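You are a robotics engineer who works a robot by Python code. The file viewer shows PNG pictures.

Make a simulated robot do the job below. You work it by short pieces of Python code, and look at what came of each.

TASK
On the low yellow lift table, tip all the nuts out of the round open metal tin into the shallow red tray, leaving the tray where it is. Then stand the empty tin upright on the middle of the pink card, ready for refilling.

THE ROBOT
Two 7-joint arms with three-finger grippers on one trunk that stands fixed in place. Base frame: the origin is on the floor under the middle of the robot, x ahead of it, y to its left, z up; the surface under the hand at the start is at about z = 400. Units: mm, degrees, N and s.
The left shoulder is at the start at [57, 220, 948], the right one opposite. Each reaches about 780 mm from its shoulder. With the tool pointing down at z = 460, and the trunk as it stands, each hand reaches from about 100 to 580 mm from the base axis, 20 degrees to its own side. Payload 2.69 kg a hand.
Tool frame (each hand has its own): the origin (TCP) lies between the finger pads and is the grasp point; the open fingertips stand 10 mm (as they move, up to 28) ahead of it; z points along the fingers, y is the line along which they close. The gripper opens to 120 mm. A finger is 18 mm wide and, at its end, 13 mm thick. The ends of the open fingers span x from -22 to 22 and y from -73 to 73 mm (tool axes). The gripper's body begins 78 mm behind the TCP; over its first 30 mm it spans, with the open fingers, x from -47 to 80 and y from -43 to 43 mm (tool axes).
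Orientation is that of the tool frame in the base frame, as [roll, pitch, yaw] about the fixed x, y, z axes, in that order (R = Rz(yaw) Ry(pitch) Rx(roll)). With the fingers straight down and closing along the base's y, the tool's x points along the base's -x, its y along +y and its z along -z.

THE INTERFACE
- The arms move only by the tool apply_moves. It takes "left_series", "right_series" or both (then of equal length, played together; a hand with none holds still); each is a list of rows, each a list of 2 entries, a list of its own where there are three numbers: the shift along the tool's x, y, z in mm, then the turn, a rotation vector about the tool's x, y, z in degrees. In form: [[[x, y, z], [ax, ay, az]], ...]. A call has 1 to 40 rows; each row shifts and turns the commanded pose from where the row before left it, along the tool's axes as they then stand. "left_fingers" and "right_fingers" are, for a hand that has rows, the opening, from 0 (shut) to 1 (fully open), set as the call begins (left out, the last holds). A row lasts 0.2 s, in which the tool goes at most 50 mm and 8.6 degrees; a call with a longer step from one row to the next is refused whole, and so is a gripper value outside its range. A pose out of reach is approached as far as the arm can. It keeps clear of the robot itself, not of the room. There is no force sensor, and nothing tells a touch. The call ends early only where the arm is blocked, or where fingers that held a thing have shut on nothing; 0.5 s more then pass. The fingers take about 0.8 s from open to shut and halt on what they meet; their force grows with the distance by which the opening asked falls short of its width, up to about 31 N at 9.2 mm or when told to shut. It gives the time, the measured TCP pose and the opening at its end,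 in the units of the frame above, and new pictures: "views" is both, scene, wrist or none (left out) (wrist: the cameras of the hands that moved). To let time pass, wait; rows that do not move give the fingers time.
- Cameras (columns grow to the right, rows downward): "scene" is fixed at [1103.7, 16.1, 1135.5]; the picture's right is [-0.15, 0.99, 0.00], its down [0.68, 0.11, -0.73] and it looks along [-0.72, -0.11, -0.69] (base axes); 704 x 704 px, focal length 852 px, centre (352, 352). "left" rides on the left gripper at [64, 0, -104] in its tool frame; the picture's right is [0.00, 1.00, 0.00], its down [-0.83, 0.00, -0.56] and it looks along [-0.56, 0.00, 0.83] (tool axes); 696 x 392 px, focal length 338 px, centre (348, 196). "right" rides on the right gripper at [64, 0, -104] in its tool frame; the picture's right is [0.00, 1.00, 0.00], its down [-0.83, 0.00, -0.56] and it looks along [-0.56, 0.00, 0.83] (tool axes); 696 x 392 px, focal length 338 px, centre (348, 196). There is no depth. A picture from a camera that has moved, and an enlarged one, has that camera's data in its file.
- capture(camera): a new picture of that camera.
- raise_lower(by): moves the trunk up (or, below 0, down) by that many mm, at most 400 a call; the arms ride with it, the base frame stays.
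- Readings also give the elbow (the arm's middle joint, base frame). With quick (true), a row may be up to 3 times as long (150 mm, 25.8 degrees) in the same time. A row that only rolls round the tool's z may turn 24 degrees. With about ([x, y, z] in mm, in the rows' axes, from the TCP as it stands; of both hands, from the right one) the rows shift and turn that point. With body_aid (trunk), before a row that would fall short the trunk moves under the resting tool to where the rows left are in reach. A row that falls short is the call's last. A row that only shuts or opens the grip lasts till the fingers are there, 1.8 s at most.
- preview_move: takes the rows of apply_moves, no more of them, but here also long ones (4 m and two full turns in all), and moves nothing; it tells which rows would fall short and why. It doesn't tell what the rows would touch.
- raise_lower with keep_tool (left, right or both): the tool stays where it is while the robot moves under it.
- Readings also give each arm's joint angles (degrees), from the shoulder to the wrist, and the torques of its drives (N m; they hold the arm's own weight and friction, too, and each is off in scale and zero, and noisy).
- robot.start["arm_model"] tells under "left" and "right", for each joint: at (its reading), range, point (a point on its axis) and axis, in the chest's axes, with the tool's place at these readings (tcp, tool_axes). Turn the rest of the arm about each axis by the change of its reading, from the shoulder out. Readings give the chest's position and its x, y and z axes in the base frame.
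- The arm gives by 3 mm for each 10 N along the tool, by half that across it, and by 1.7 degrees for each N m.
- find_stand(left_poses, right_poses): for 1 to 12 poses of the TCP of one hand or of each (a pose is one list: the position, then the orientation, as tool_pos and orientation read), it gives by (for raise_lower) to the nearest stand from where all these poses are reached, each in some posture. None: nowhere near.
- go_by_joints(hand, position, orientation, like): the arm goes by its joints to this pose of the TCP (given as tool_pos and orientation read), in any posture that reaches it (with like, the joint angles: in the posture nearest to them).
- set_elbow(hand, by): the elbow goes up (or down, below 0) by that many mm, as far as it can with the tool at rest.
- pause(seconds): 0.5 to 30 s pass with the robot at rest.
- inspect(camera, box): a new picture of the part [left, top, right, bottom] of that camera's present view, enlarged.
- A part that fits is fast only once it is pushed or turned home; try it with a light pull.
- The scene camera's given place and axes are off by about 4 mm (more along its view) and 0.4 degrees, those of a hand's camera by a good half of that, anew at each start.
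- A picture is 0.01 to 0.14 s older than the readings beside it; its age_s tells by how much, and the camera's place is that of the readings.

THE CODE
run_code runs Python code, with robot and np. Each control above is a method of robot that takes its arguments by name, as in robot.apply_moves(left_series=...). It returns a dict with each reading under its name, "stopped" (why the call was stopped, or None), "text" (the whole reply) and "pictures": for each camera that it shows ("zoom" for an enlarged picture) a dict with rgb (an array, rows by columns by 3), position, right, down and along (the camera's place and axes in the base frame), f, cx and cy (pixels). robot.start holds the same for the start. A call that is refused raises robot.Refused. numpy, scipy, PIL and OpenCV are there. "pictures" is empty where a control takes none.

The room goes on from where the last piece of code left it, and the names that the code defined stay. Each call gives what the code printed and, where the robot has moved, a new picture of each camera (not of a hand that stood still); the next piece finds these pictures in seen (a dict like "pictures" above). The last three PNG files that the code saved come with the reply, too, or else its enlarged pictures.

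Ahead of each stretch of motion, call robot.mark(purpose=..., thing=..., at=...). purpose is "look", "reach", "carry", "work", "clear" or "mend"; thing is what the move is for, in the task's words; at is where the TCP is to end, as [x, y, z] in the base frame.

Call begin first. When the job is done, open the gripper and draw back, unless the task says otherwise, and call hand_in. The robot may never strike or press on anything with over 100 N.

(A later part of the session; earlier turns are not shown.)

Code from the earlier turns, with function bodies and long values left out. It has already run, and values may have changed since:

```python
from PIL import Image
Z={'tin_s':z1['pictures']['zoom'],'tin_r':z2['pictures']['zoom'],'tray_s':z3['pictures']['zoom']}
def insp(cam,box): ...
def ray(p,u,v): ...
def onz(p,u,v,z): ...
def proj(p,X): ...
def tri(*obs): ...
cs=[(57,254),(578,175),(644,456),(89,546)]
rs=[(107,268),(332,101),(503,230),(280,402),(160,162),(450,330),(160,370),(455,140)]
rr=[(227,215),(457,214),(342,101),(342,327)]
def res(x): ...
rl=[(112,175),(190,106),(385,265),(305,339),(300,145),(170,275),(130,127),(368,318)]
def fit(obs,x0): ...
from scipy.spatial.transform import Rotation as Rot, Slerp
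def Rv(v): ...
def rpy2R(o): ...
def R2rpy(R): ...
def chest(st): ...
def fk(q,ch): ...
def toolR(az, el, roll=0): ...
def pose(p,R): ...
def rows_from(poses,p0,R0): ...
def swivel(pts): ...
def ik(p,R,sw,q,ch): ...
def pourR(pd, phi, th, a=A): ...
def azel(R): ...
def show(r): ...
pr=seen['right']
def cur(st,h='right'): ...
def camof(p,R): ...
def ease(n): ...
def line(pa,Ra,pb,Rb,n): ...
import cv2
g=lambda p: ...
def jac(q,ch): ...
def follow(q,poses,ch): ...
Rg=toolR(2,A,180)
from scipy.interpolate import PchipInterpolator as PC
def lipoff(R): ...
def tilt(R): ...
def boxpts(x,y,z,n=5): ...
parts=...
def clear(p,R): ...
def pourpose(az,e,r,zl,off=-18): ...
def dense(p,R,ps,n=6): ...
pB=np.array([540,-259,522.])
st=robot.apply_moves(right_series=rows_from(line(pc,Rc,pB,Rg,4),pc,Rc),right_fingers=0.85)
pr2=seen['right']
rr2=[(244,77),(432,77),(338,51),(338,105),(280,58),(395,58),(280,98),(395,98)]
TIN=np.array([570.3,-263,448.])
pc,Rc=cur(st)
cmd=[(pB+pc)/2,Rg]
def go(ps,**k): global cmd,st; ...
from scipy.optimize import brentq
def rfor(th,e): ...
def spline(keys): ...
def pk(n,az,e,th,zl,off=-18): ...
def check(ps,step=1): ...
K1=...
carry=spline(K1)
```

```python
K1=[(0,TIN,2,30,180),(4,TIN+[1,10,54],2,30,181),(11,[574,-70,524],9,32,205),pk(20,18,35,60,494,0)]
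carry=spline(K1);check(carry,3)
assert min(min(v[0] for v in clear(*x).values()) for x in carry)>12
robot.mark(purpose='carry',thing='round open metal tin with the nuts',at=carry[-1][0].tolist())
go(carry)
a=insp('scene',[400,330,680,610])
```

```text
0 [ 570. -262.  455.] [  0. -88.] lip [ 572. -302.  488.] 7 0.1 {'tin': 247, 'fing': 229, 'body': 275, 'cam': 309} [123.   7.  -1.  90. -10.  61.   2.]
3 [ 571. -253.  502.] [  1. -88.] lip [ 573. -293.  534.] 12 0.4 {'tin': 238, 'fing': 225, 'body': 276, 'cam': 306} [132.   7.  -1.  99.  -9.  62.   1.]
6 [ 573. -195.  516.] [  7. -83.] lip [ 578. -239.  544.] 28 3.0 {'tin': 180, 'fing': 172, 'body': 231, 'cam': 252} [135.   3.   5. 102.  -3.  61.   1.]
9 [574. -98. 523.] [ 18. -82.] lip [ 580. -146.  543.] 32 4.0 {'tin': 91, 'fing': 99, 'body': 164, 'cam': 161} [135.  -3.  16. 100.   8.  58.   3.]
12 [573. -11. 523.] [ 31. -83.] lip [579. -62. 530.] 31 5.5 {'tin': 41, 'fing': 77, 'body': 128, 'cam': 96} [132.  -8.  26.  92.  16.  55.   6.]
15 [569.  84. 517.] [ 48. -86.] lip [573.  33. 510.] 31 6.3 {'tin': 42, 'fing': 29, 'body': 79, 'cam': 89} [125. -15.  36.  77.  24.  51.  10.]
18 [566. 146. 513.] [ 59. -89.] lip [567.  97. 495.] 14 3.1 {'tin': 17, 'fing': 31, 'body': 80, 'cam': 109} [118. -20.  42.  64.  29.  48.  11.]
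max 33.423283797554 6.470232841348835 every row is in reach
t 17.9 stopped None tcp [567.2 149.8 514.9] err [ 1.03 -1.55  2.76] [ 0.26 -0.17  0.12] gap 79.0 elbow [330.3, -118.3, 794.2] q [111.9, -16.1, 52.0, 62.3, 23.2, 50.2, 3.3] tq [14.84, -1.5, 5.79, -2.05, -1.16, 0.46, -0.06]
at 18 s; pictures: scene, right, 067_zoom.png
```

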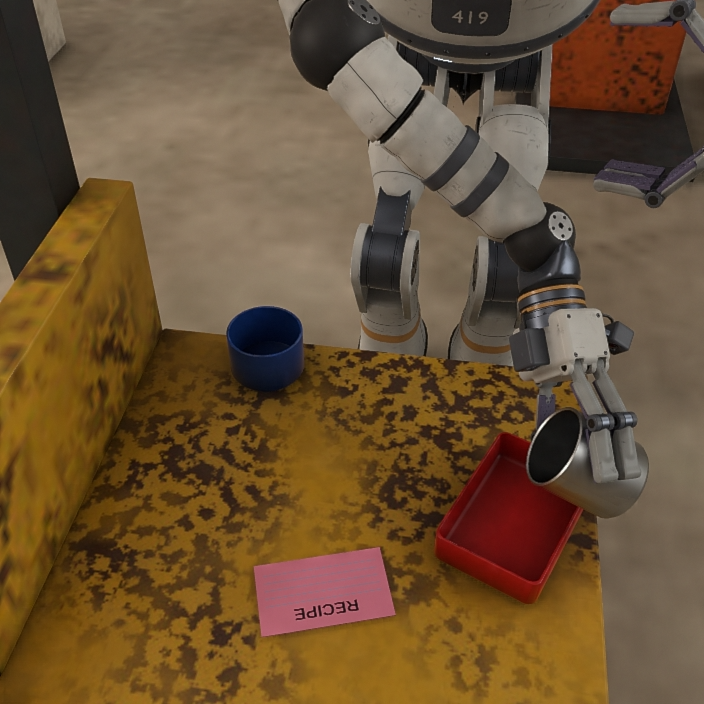

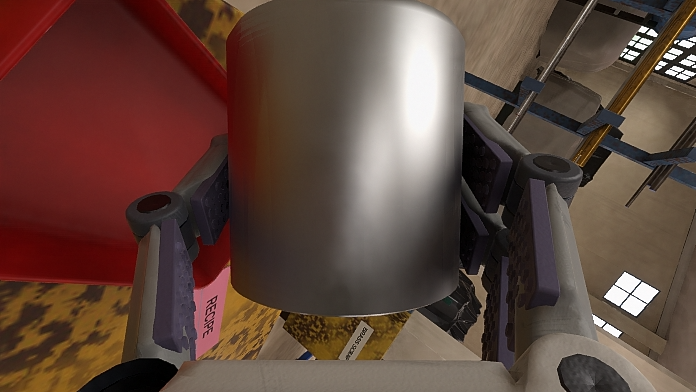

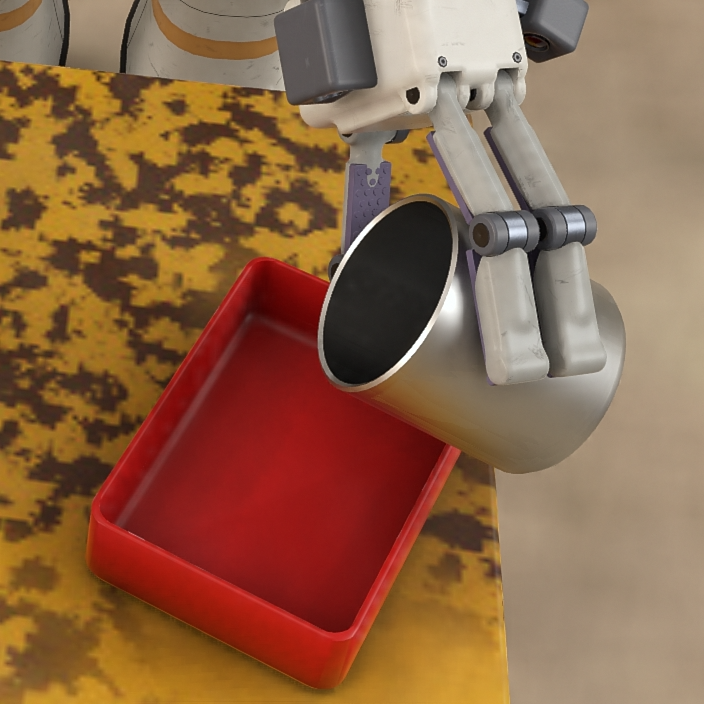

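```python
K2=[(0,)+K1[-1][1:],pk(5,20,36,80,469,-12),pk(9,22,36,92,459,-15),pk(14,24,35,100,451,-16),pk(21,26,29,110,444,-16),pk(30,28,18,123,444,-16)]
pour=spline(K2);check(pour,2)
m=min(min(v[0] for v in clear(*x).values()) for x in pour);print('min clearance',m)
assert m>=6
robot.mark(purpose='work',thing='tip the nuts into the shallow red tray',at=pour[-1][0].tolist())
go(pour)
a=insp('scene',[400,350,680,630])
```

```text
0 [567. 151. 511.] [ 62. -90.] lip [567. 103. 492.] 1 2.0 {'tin': 19, 'fing': 25, 'body': 81, 'cam': 110} [111. -16.  52.  62.  23.  50.   4.]
2 [573. 152. 507.] [ 71. -95.] lip [569. 108. 480.] 4 6.7 {'tin': 23, 'fing': 14, 'body': 80, 'cam': 112} [108. -15.  56.  59.  22.  48.  12.]
4 [578. 153. 503.] [  80. -100.] lip [571. 114. 469.] 3 5.7 {'tin': 24, 'fing': 9, 'body': 75, 'cam': 116} [106. -14.  60.  57.  20.  47.  20.]
6 [581. 150. 501.] [  87. -104.] lip [572. 116. 463.] 2 4.6 {'tin': 24, 'fing': 8, 'body': 70, 'cam': 121} [104. -12.  64.  57.  18.  46.  27.]
8 [582. 147. 500.] [  92. -108.] lip [572. 117. 459.] 2 3.5 {'tin': 24, 'fing': 7, 'body': 66, 'cam': 125} [103. -11.  66.  57.  16.  45.  32.]
10 [583. 144. 498.] [  96. -111.] lip [572. 117. 455.] 1 2.5 {'tin': 22, 'fing': 7, 'body': 63, 'cam': 127} [102.  -9.  68.  58.  14.  44.  37.]
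12 [583. 142. 497.] [  99. -113.] lip [573. 118. 452.] 1 2.0 {'tin': 21, 'fing': 7, 'body': 61, 'cam': 128} [100.  -8.  70.  58.  12.  44.  40.]
14 [583. 140. 496.] [ 101. -115.] lip [573. 117. 450.] 1 1.7 {'tin': 20, 'fing': 7, 'body': 58, 'cam': 129} [99. -7. 71. 59.  9. 43. 44.]
16 [583. 137. 494.] [ 104. -116.] lip [573. 117. 447.] 1 1.6 {'tin': 20, 'fing': 7, 'body': 54, 'cam': 128} [98. -6. 72. 60.  5. 43. 48.]
18 [582. 135. 493.] [ 107. -117.] lip [573. 118. 445.] 1 1.6 {'tin': 19, 'fing': 7, 'body': 50, 'cam': 127} [96. -5. 73. 61.  0. 43. 52.]
20 [581. 133. 493.] [ 110. -118.] lip [573. 118. 444.] 1 1.4 {'tin': 19, 'fing': 8, 'body': 47, 'cam': 125} [95. -3. 74. 62. -5. 43. 57.]
22 [580. 130. 493.] [ 113. -119.] lip [573. 117. 443.] 2 1.8 {'tin': 21, 'fing': 10, 'body': 43, 'cam': 124} [ 93.  -2.  75.  62. -11.  43.  61.]
24 [578. 127. 494.] [ 117. -119.] lip [573. 117. 443.] 2 1.9 {'tin': 23, 'fing': 12, 'body': 38, 'cam': 122} [ 91.  -1.  76.  63. -19.  43.  67.]
26 [577. 125. 495.] [ 121. -119.] lip [573. 117. 444.] 1 1.6 {'tin': 25, 'fing': 15, 'body': 34, 'cam': 121} [ 89.   0.  77.  63. -26.  43.  72.]
28 [576. 123. 495.] [ 123. -119.] lip [573. 118. 444.] 1 0.9 {'tin': 26, 'fing': 17, 'body': 31, 'cam': 120} [ 88.   1.  78.  63. -30.  43.  76.]
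max 4.111587568849745 6.890671191312256 every row is in reach
min clearance 7
t 24.3 stopped None tcp [576.8 121.3 495.5] err [ 1.19 -1.4  -0.02] [ 0.17 -0.04  0.03] gap 79.0 elbow [301.7, -196.8, 690.8] q [87.8, 0.6, 77.7, 62.7, -31.0, 42.2, 76.7] tq [12.85, -3.94, 5.92, 1.84, -1.26, 0.55, -0.05]
at 24 s; pictures: scene, right, 071_zoom.png
```

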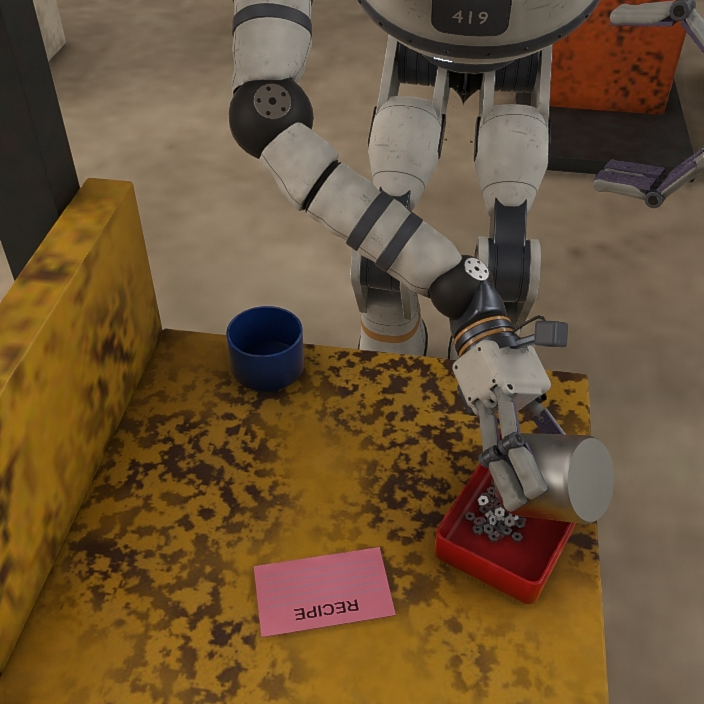

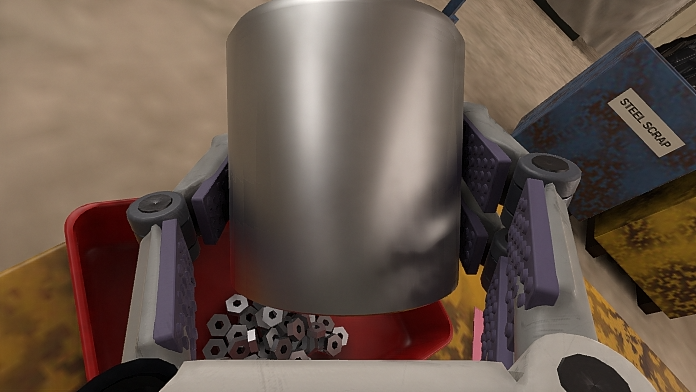

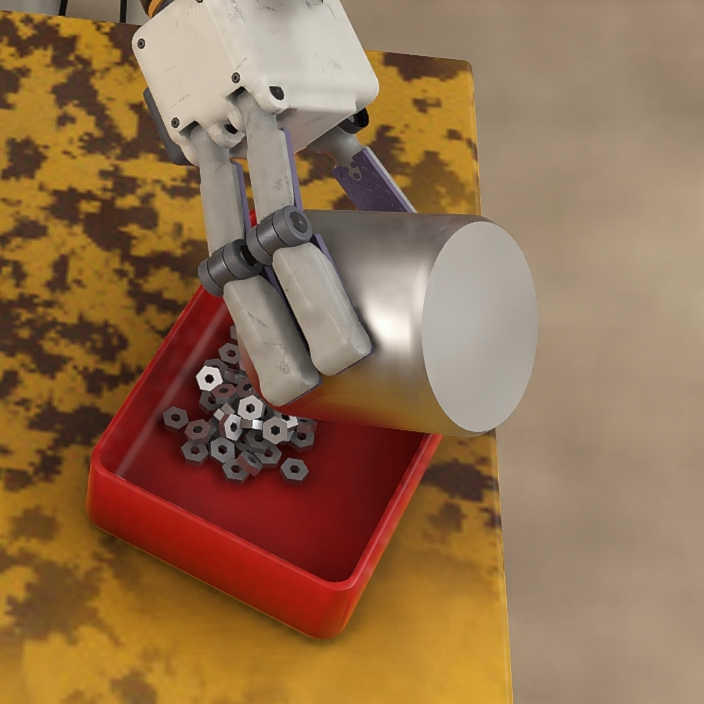

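```python
before=insp('scene',[440,470,560,590])
K3=[(0,)+K2[-1][1:],pk(4,29,9,133,449,-16),pk(8,30,1,143,459,-16)]
p3=spline(K3);check(p3,2)
m=min(min(v[0] for v in clear(*x).values()) for x in p3);print('min clearance',m)
assert m>=10
robot.mark(purpose='work',thing='tip the last nuts into the shallow red tray',at=p3[-1][0].tolist())
go(p3)
after=insp('scene',[440,470,560,590])
```

```text
0 [575. 122. 496.] [ 124. -119.] lip [573. 118. 444.] 1 1.1 {'tin': 27, 'fing': 18, 'body': 29, 'cam': 119} [ 87.   1.  78.  63. -33.  43.  78.]
2 [573. 117. 499.] [ 130. -118.] lip [573. 118. 447.] 3 3.3 {'tin': 31, 'fing': 24, 'body': 24, 'cam': 116} [ 84.   2.  79.  61. -45.  44.  89.]
4 [570. 112. 503.] [ 136. -118.] lip [573. 118. 452.] 3 3.0 {'tin': 36, 'fing': 32, 'body': 20, 'cam': 115} [ 82.   2.  79.  60. -56.  45.  99.]
6 [567. 108. 508.] [ 142. -119.] lip [573. 118. 458.] 3 2.7 {'tin': 41, 'fing': 41, 'body': 19, 'cam': 115} [ 81.   2.  78.  58. -64.  48. 110.]
max 4.108644418351325 3.3063843540778 every row is in reach
min clearance 18
t 26.3 stopped None tcp [567.7 105.1 510.3] err [ 0.73 -1.84  0.87] [ 0.26 -0.05  0.04] gap 79.0 elbow [281.3, -202.0, 668.6] q [81.5, 2.1, 77.4, 57.0, -65.2, 48.6, 112.5] tq [12.25, -3.91, 5.47, 2.01, -1.02, 1.17, -0.1]
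at 26 s; pictures: scene, right, 073_zoom.png, 076_zoom.png
```

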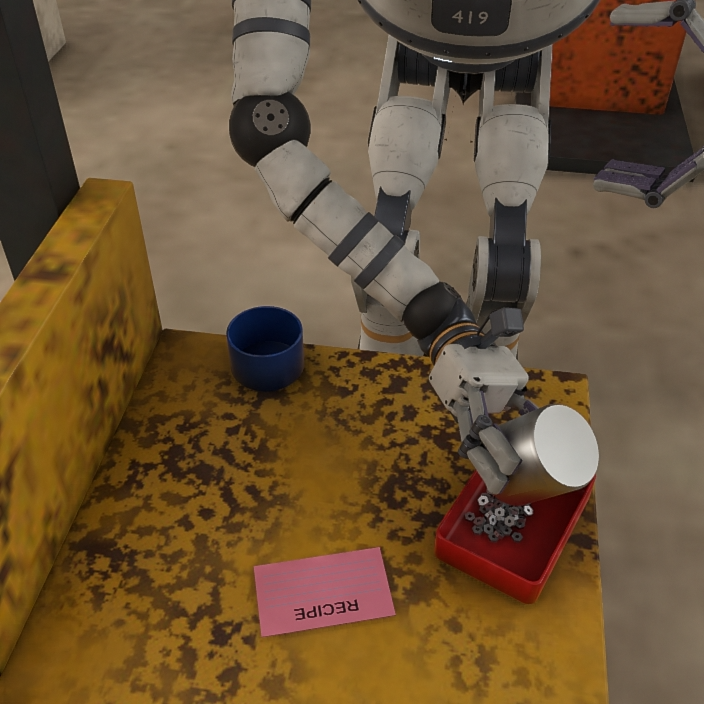

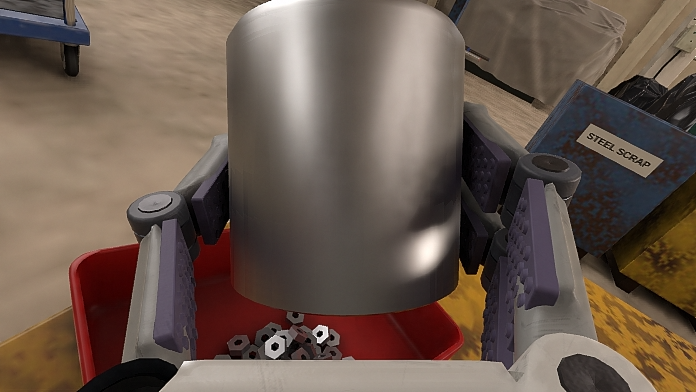

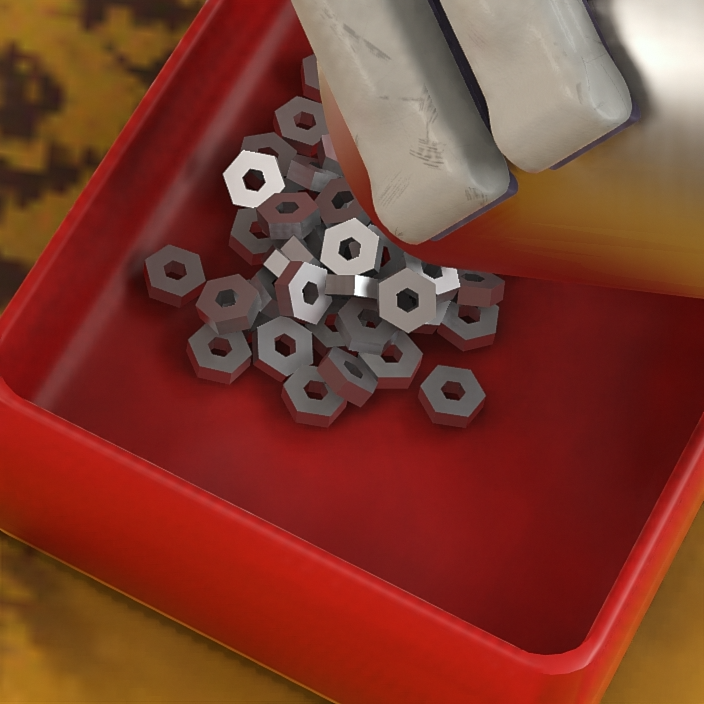

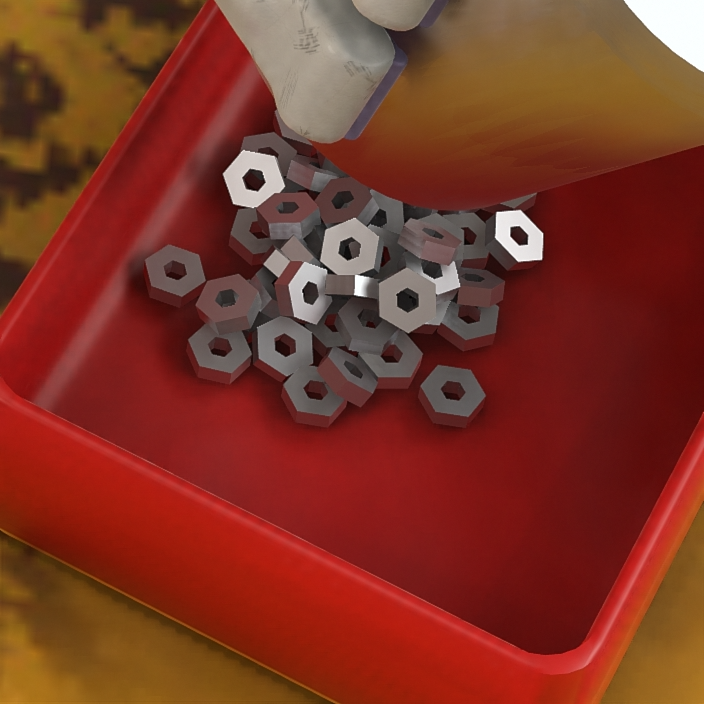

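```python
PL=np.array([674.6,-77.6,448.3])
K4=[(0,)+K3[-1][1:],(7,[592,92,522],26,14,290),(15,[650,-25,520],17,27,215),(20,[PL[0]-1,PL[1]+2,485],12.5,30,182),(23,PL+[0,0,9],12,30,180),(26,PL,12,30,180)]
p4=spline(K4);check(p4,1)
```

```text
0 [568. 107. 510.] [ 142. -117.] lip [573. 116. 459.] 1 1.8 {'tin': 43, 'fing': 42, 'body': 20, 'cam': 115} [ 82.   2.  77.  58. -64.  48. 109.]
1 [570. 105. 512.] [ 138. -114.] lip [573. 112. 461.] 3 4.9 {'tin': 47, 'fing': 41, 'body': 25, 'cam': 116} [ 83.   3.  77.  60. -60.  48. 102.]
2 [573. 104. 514.] [ 132. -110.] lip [574. 106. 463.] 4 7.2 {'tin': 50, 'fing': 38, 'body': 31, 'cam': 117} [ 84.   4.  77.  62. -55.  47.  91.]
3 [577. 101. 517.] [ 124. -106.] lip [576.  97. 465.] 5 8.7 {'tin': 53, 'fing': 37, 'body': 35, 'cam': 117} [ 86.   4.  76.  65. -49.  47.  79.]
4 [582.  99. 520.] [ 116. -103.] lip [580.  87. 469.] 6 9.5 {'tin': 52, 'fing': 38, 'body': 42, 'cam': 116} [ 89.   5.  75.  67. -43.  47.  67.]
5 [587.  96. 521.] [ 108. -100.] lip [584.  76. 473.] 6 9.4 {'tin': 50, 'fing': 41, 'body': 50, 'cam': 113} [ 92.   5.  73.  68. -36.  48.  56.]
6 [592.  92. 522.] [100. -98.] lip [588.  66. 477.] 6 8.7 {'tin': 49, 'fing': 40, 'body': 58, 'cam': 109} [ 94.   5.  70.  69. -31.  48.  47.]
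7 [598.  85. 522.] [ 92. -97.] lip [594.  54. 481.] 9 8.5 {'tin': 48, 'fing': 36, 'body': 65, 'cam': 105} [ 97.   5.  68.  69. -26.  48.  39.]
8 [604.  74. 522.] [ 83. -95.] lip [601.  37. 486.] 13 9.3 {'tin': 46, 'fing': 32, 'body': 69, 'cam': 100} [100.   5.  64.  70. -22.  48.  30.]
9 [612.  59. 522.] [ 74. -94.] lip [609.  16. 492.] 17 9.8 {'tin': 39, 'fing': 27, 'body': 67, 'cam': 89} [104.   6.  61.  71. -17.  48.  22.]
10 [620.  42. 522.] [ 65. -92.] lip [618.  -5. 500.] 19 9.9 {'tin': 29, 'fing': 25, 'body': 71, 'cam': 78} [107.   6.  57.  72. -13.  47.  14.]
11 [628.  23. 521.] [ 55. -91.] lip [628. -27. 507.] 20 9.8 {'tin': 24, 'fing': 34, 'body': 82, 'cam': 68} [111.   7.  53.  73. -10.  46.   7.]
12 [636.   5. 521.] [ 46. -90.] lip [637. -46. 515.] 20 9.4 {'tin': 25, 'fing': 56, 'body': 96, 'cam': 69} [114.   7.  49.  73.  -7.  45.   1.]
13 [644. -11. 520.] [ 38. -88.] lip [645. -63. 522.] 18 8.8 {'tin': 38, 'fing': 77, 'body': 108, 'cam': 77} [116.   7.  44.  73.  -4.  43.  -5.]
14 [650. -25. 520.] [ 31. -87.] lip [653. -76. 528.] 15 7.9 {'tin': 49, 'fing': 84, 'body': 115, 'cam': 82} [118.   6.  41.  72.  -3.  42. -10.]
15 [656. -38. 517.] [ 24. -86.] lip [660. -87. 532.] 14 7.8 {'tin': 50, 'fing': 81, 'body': 115, 'cam': 88} [120.   5.  37.  71.  -1.  41. -15.]
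16 [662. -51. 511.] [ 16. -84.] lip [667. -98. 532.] 16 8.0 {'tin': 50, 'fing': 76, 'body': 109, 'cam': 98} [120.   4.  33.  69.  -1.  39. -19.]
17 [668. -63. 503.] [  9. -83.] lip [ 673. -107.  529.] 15 7.3 {'tin': 56, 'fing': 69, 'body': 105, 'cam': 110} [120.   3.  30.  66.  -0.  37. -23.]
18 [672. -71. 494.] [  4. -81.] lip [ 679. -113.  524.] 13 5.5 {'tin': 64, 'fing': 62, 'body': 102, 'cam': 120} [119.   1.  27.  64.  -0.  36. -26.]
19 [674. -76. 485.] [  2. -78.] lip [ 682. -116.  517.] 10 2.7 {'tin': 70, 'fing': 57, 'body': 99, 'cam': 123} [118.   1.  26.  61.  -1.  35. -27.]
20 [674. -77. 475.] [  1. -78.] lip [ 683. -116.  508.] 10 0.9 {'tin': 71, 'fing': 52, 'body': 94, 'cam': 121} [116.   0.  25.  58.  -1.  34. -27.]
21 [674. -77. 465.] [  0. -78.] lip [ 683. -117.  498.] 11 0.6 {'tin': 73, 'fing': 48, 'body': 89, 'cam': 119} [113.  -1.  25.  55.  -2.  33. -27.]
22 [675. -78. 457.] [   0. -155.] lip [675. -78. 490.] 7 0.2 {'tin': 73, 'fing': 47, 'body': 87, 'cam': 118} [112.  -1.  25.  53.  -2.  33. -27.]
23 [675. -78. 453.] [   0. -155.] lip [675. -78. 486.] 4 0.0 {'tin': 73, 'fing': 46, 'body': 86, 'cam': 117} [111.  -1.  25.  51.  -3.  32. -27.]
24 [675. -78. 450.] [   0. -155.] lip [675. -78. 483.] 3 0.0 {'tin': 73, 'fing': 46, 'body': 85, 'cam': 116} [110.  -1.  25.  50.  -3.  32. -27.]
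25 [675. -78. 448.] [   0. -155.] lip [675. -78. 481.] 1 0.0 {'tin': 73, 'fing': 45, 'body': 84, 'cam': 116} [110.  -2.  25.  49.  -3.  32. -27.]
max 20.143382780912244 9.938947809733289 every row is in reach
at 26 s; pictures: scene
```

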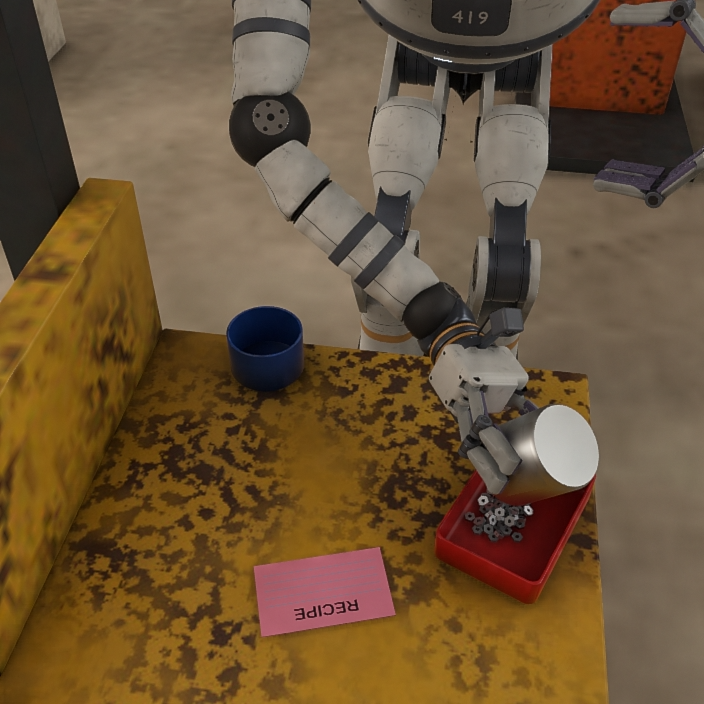

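```python
K4=[(n,)+k[1:] for n,k in zip((0,9,19,25,28,31),K4)]
p4=spline(K4);check(p4,10)
assert max(np.linalg.norm(r[1]) for r in rows_from(p4,*cmd))<8.55
robot.mark(purpose='carry',thing='empty tin onto the middle of the pink card',at=PL.tolist())
go(p4)
zp=insp('scene',[225,470,415,660])
im=zp['rgb'].copy()
cc=np.mean([onz(Z['card_s'],*a,401) for a in cs],0)
for a in np.linspace(0,2*np.pi,40):
    u,v=proj(zp,cc+[39.7*np.cos(a),39.7*np.sin(a),0])[0];cv2.circle(im,(int(round(u)),int(round(v))),2,(0,255,0),-1)
Image.fromarray(im).save('placed.png')
```

```text
0 [567. 107. 510.] [ 142. -118.] lip [573. 117. 459.] 1 1.1 {'tin': 43, 'fing': 42, 'body': 19, 'cam': 115} [ 82.   2.  77.  58. -64.  49. 110.]
10 [601.  79. 522.] [ 87. -96.] lip [598.  44. 484.] 10 7.2 {'tin': 46, 'fing': 33, 'body': 68, 'cam': 102} [ 99.   5.  65.  70. -23.  49.  34.]
20 [660. -46. 514.] [ 19. -85.] lip [664. -94. 532.] 13 6.7 {'tin': 50, 'fing': 78, 'body': 111, 'cam': 94} [121.   4.  34.  70.  -1.  39. -17.]
30 [675. -78. 448.] [   0. -155.] lip [675. -78. 481.] 1 0.0 {'tin': 73, 'fing': 45, 'body': 84, 'cam': 116} [110.  -2.  24.  49.  -3.  32. -26.]
max 16.07611743685703 7.9338849761143315 every row is in reach
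t 32.8 stopped None tcp [675.9 -78.8 450. ] err [ 1.3 -1.2  1.7] [ 0.24 -0.16 -0.15] gap 79.0 elbow [344.4, -200.4, 772.0] q [110.0, -1.9, 23.7, 49.6, -2.9, 31.8, -25.6] tq [13.26, -0.17, 2.15, -3.54, -0.16, 0.45, 0.1]
at 33 s; pictures: scene, right, placed.png
```

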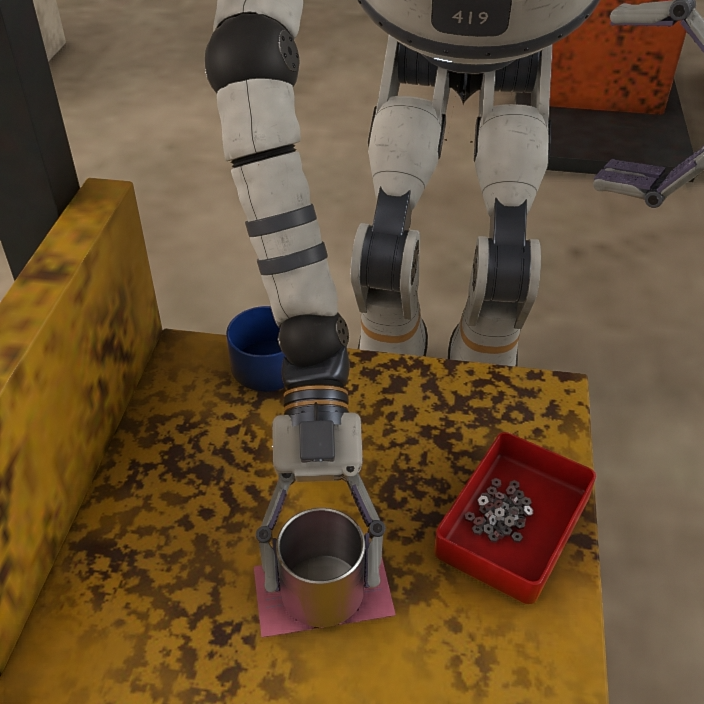

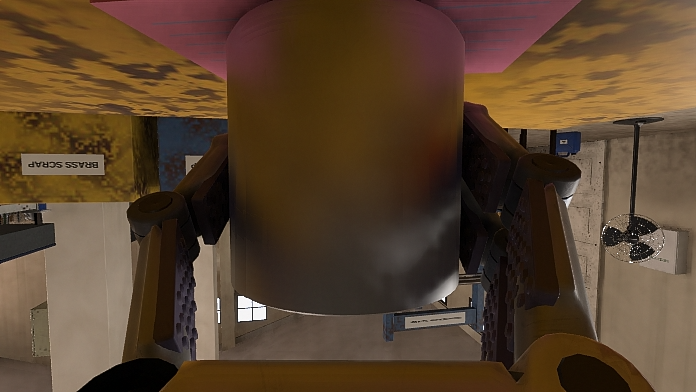

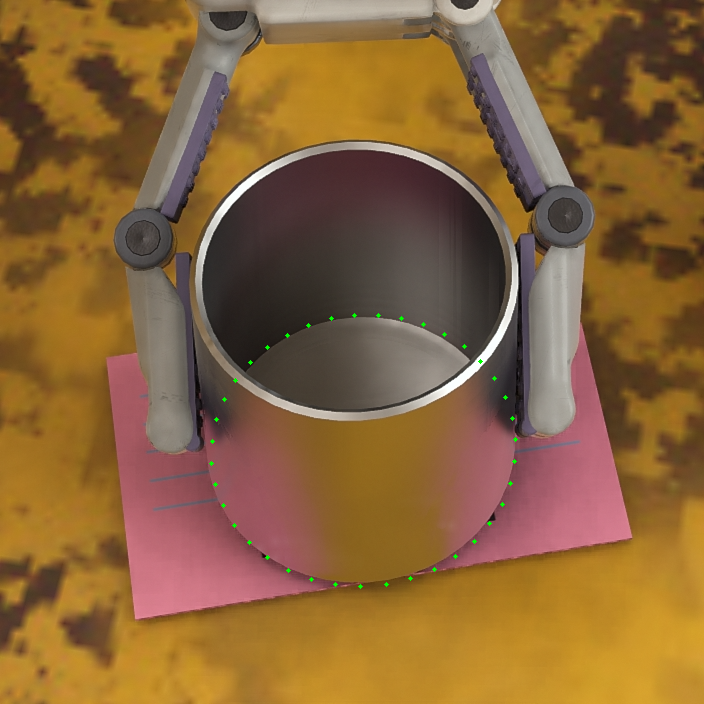

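```python
Rp=cmd[1]
END=PL+np.array([-85*np.cos(np.radians(12)),-85*np.sin(np.radians(12)),135])
robot.mark(purpose='clear',thing='empty tin',at=END.tolist())
go([(PL,Rp)],right_fingers=1.0)
if st['right_finger_gap']>105:
    go(line(PL,Rp,END,Rp,7))
f1=insp('scene',[225,470,415,660]);f2=insp('scene',[420,420,610,610]);f3=insp('scene',[300,300,704,704])
```

```text
t 33.7 stopped None tcp [675.8 -79.8 447.6] err [ 1.2 -2.2 -0.7] [ 0.02 -0.1  -0.  ] gap 119.9 elbow [342.5, -196.9, 773.2] q [109.7, -1.9, 23.7, 49.2, -3.4, 31.8, -25.4] tq [16.24, -0.46, 2.65, -4.31, -0.39, 1.08, -0.01]
t 35.6 stopped None tcp [591.9 -95.8 582.2] err [ 0.44 -0.53 -1.1 ] [ 0.07 -0.09 -0.01] gap 119.9 elbow [353.3, -251.2, 931.8] q [141.6, 8.6, 24.6, 104.3, 3.4, 53.6, -30.5] tq [13.82, 0.42, 4.0, -2.92, -0.66, 1.04, 0.0]
at 36 s; pictures: scene, right, 086_zoom.png, 087_zoom.png, 088_zoom.png
```

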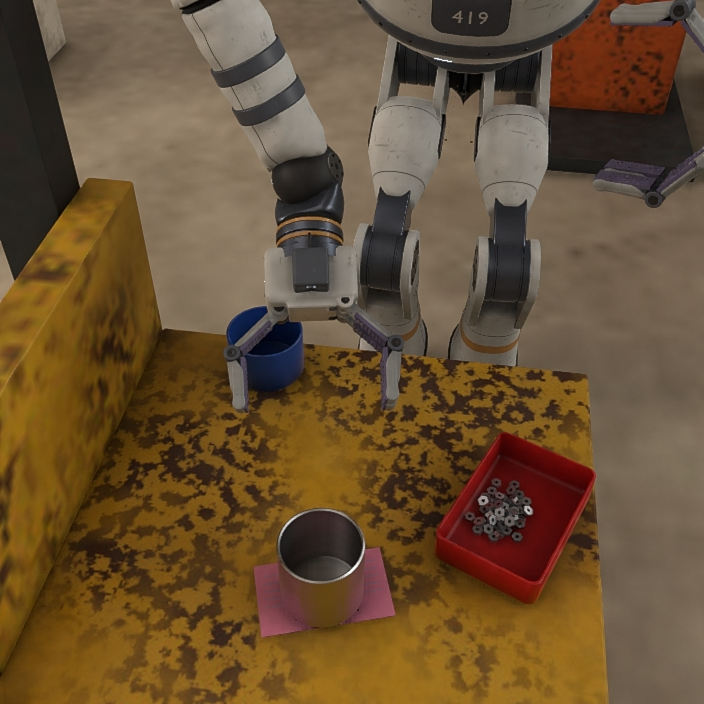

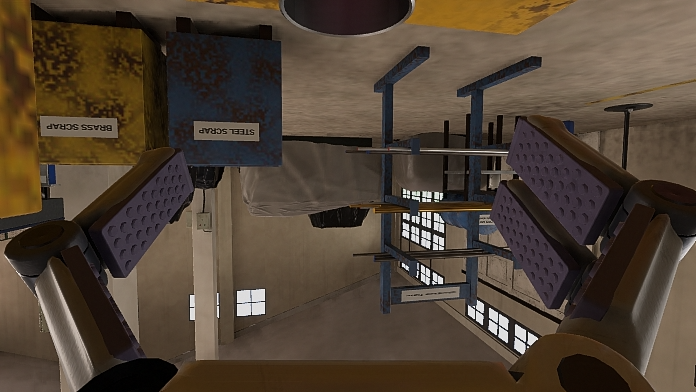

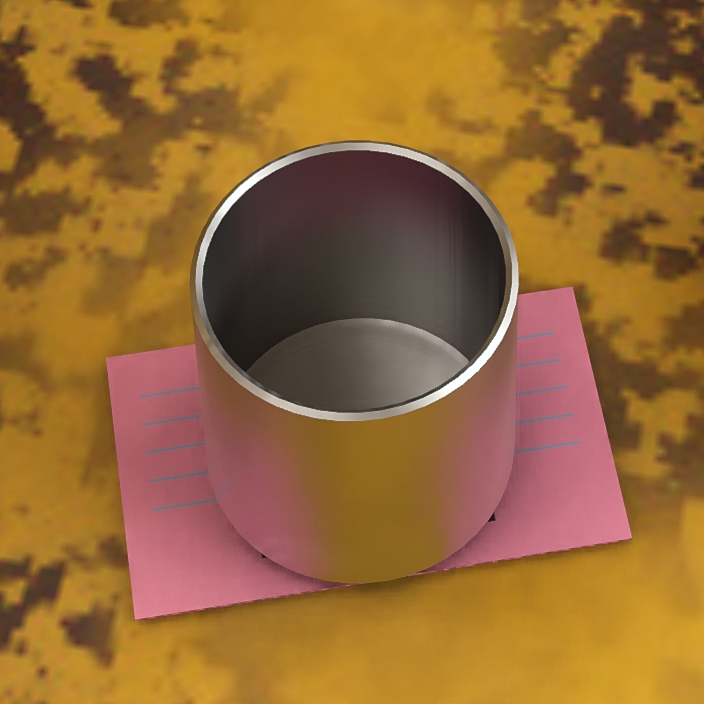

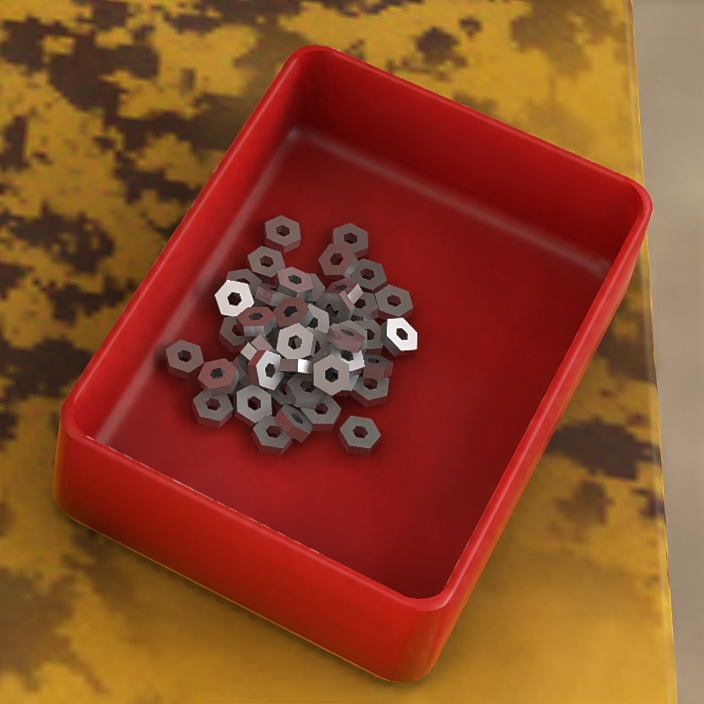

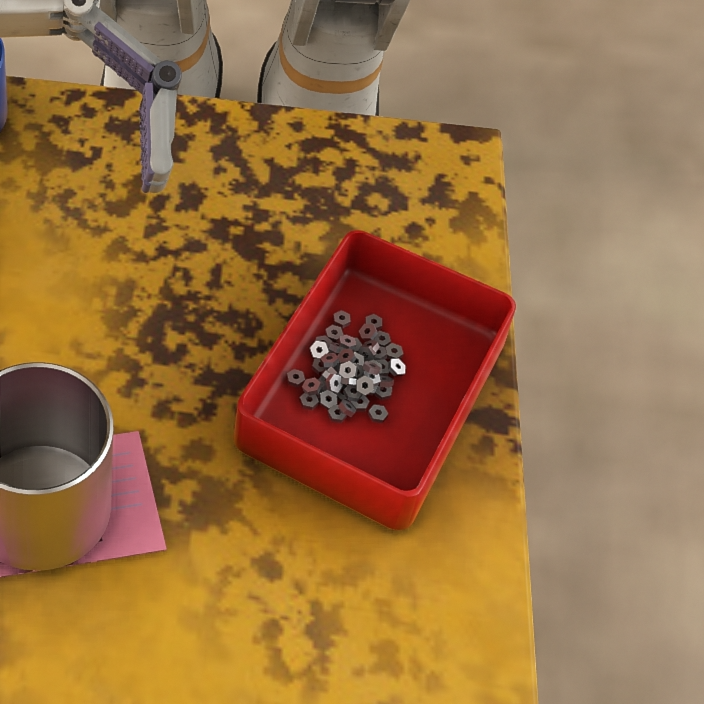

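Request:
hand_in()

```text
Handed in.
```

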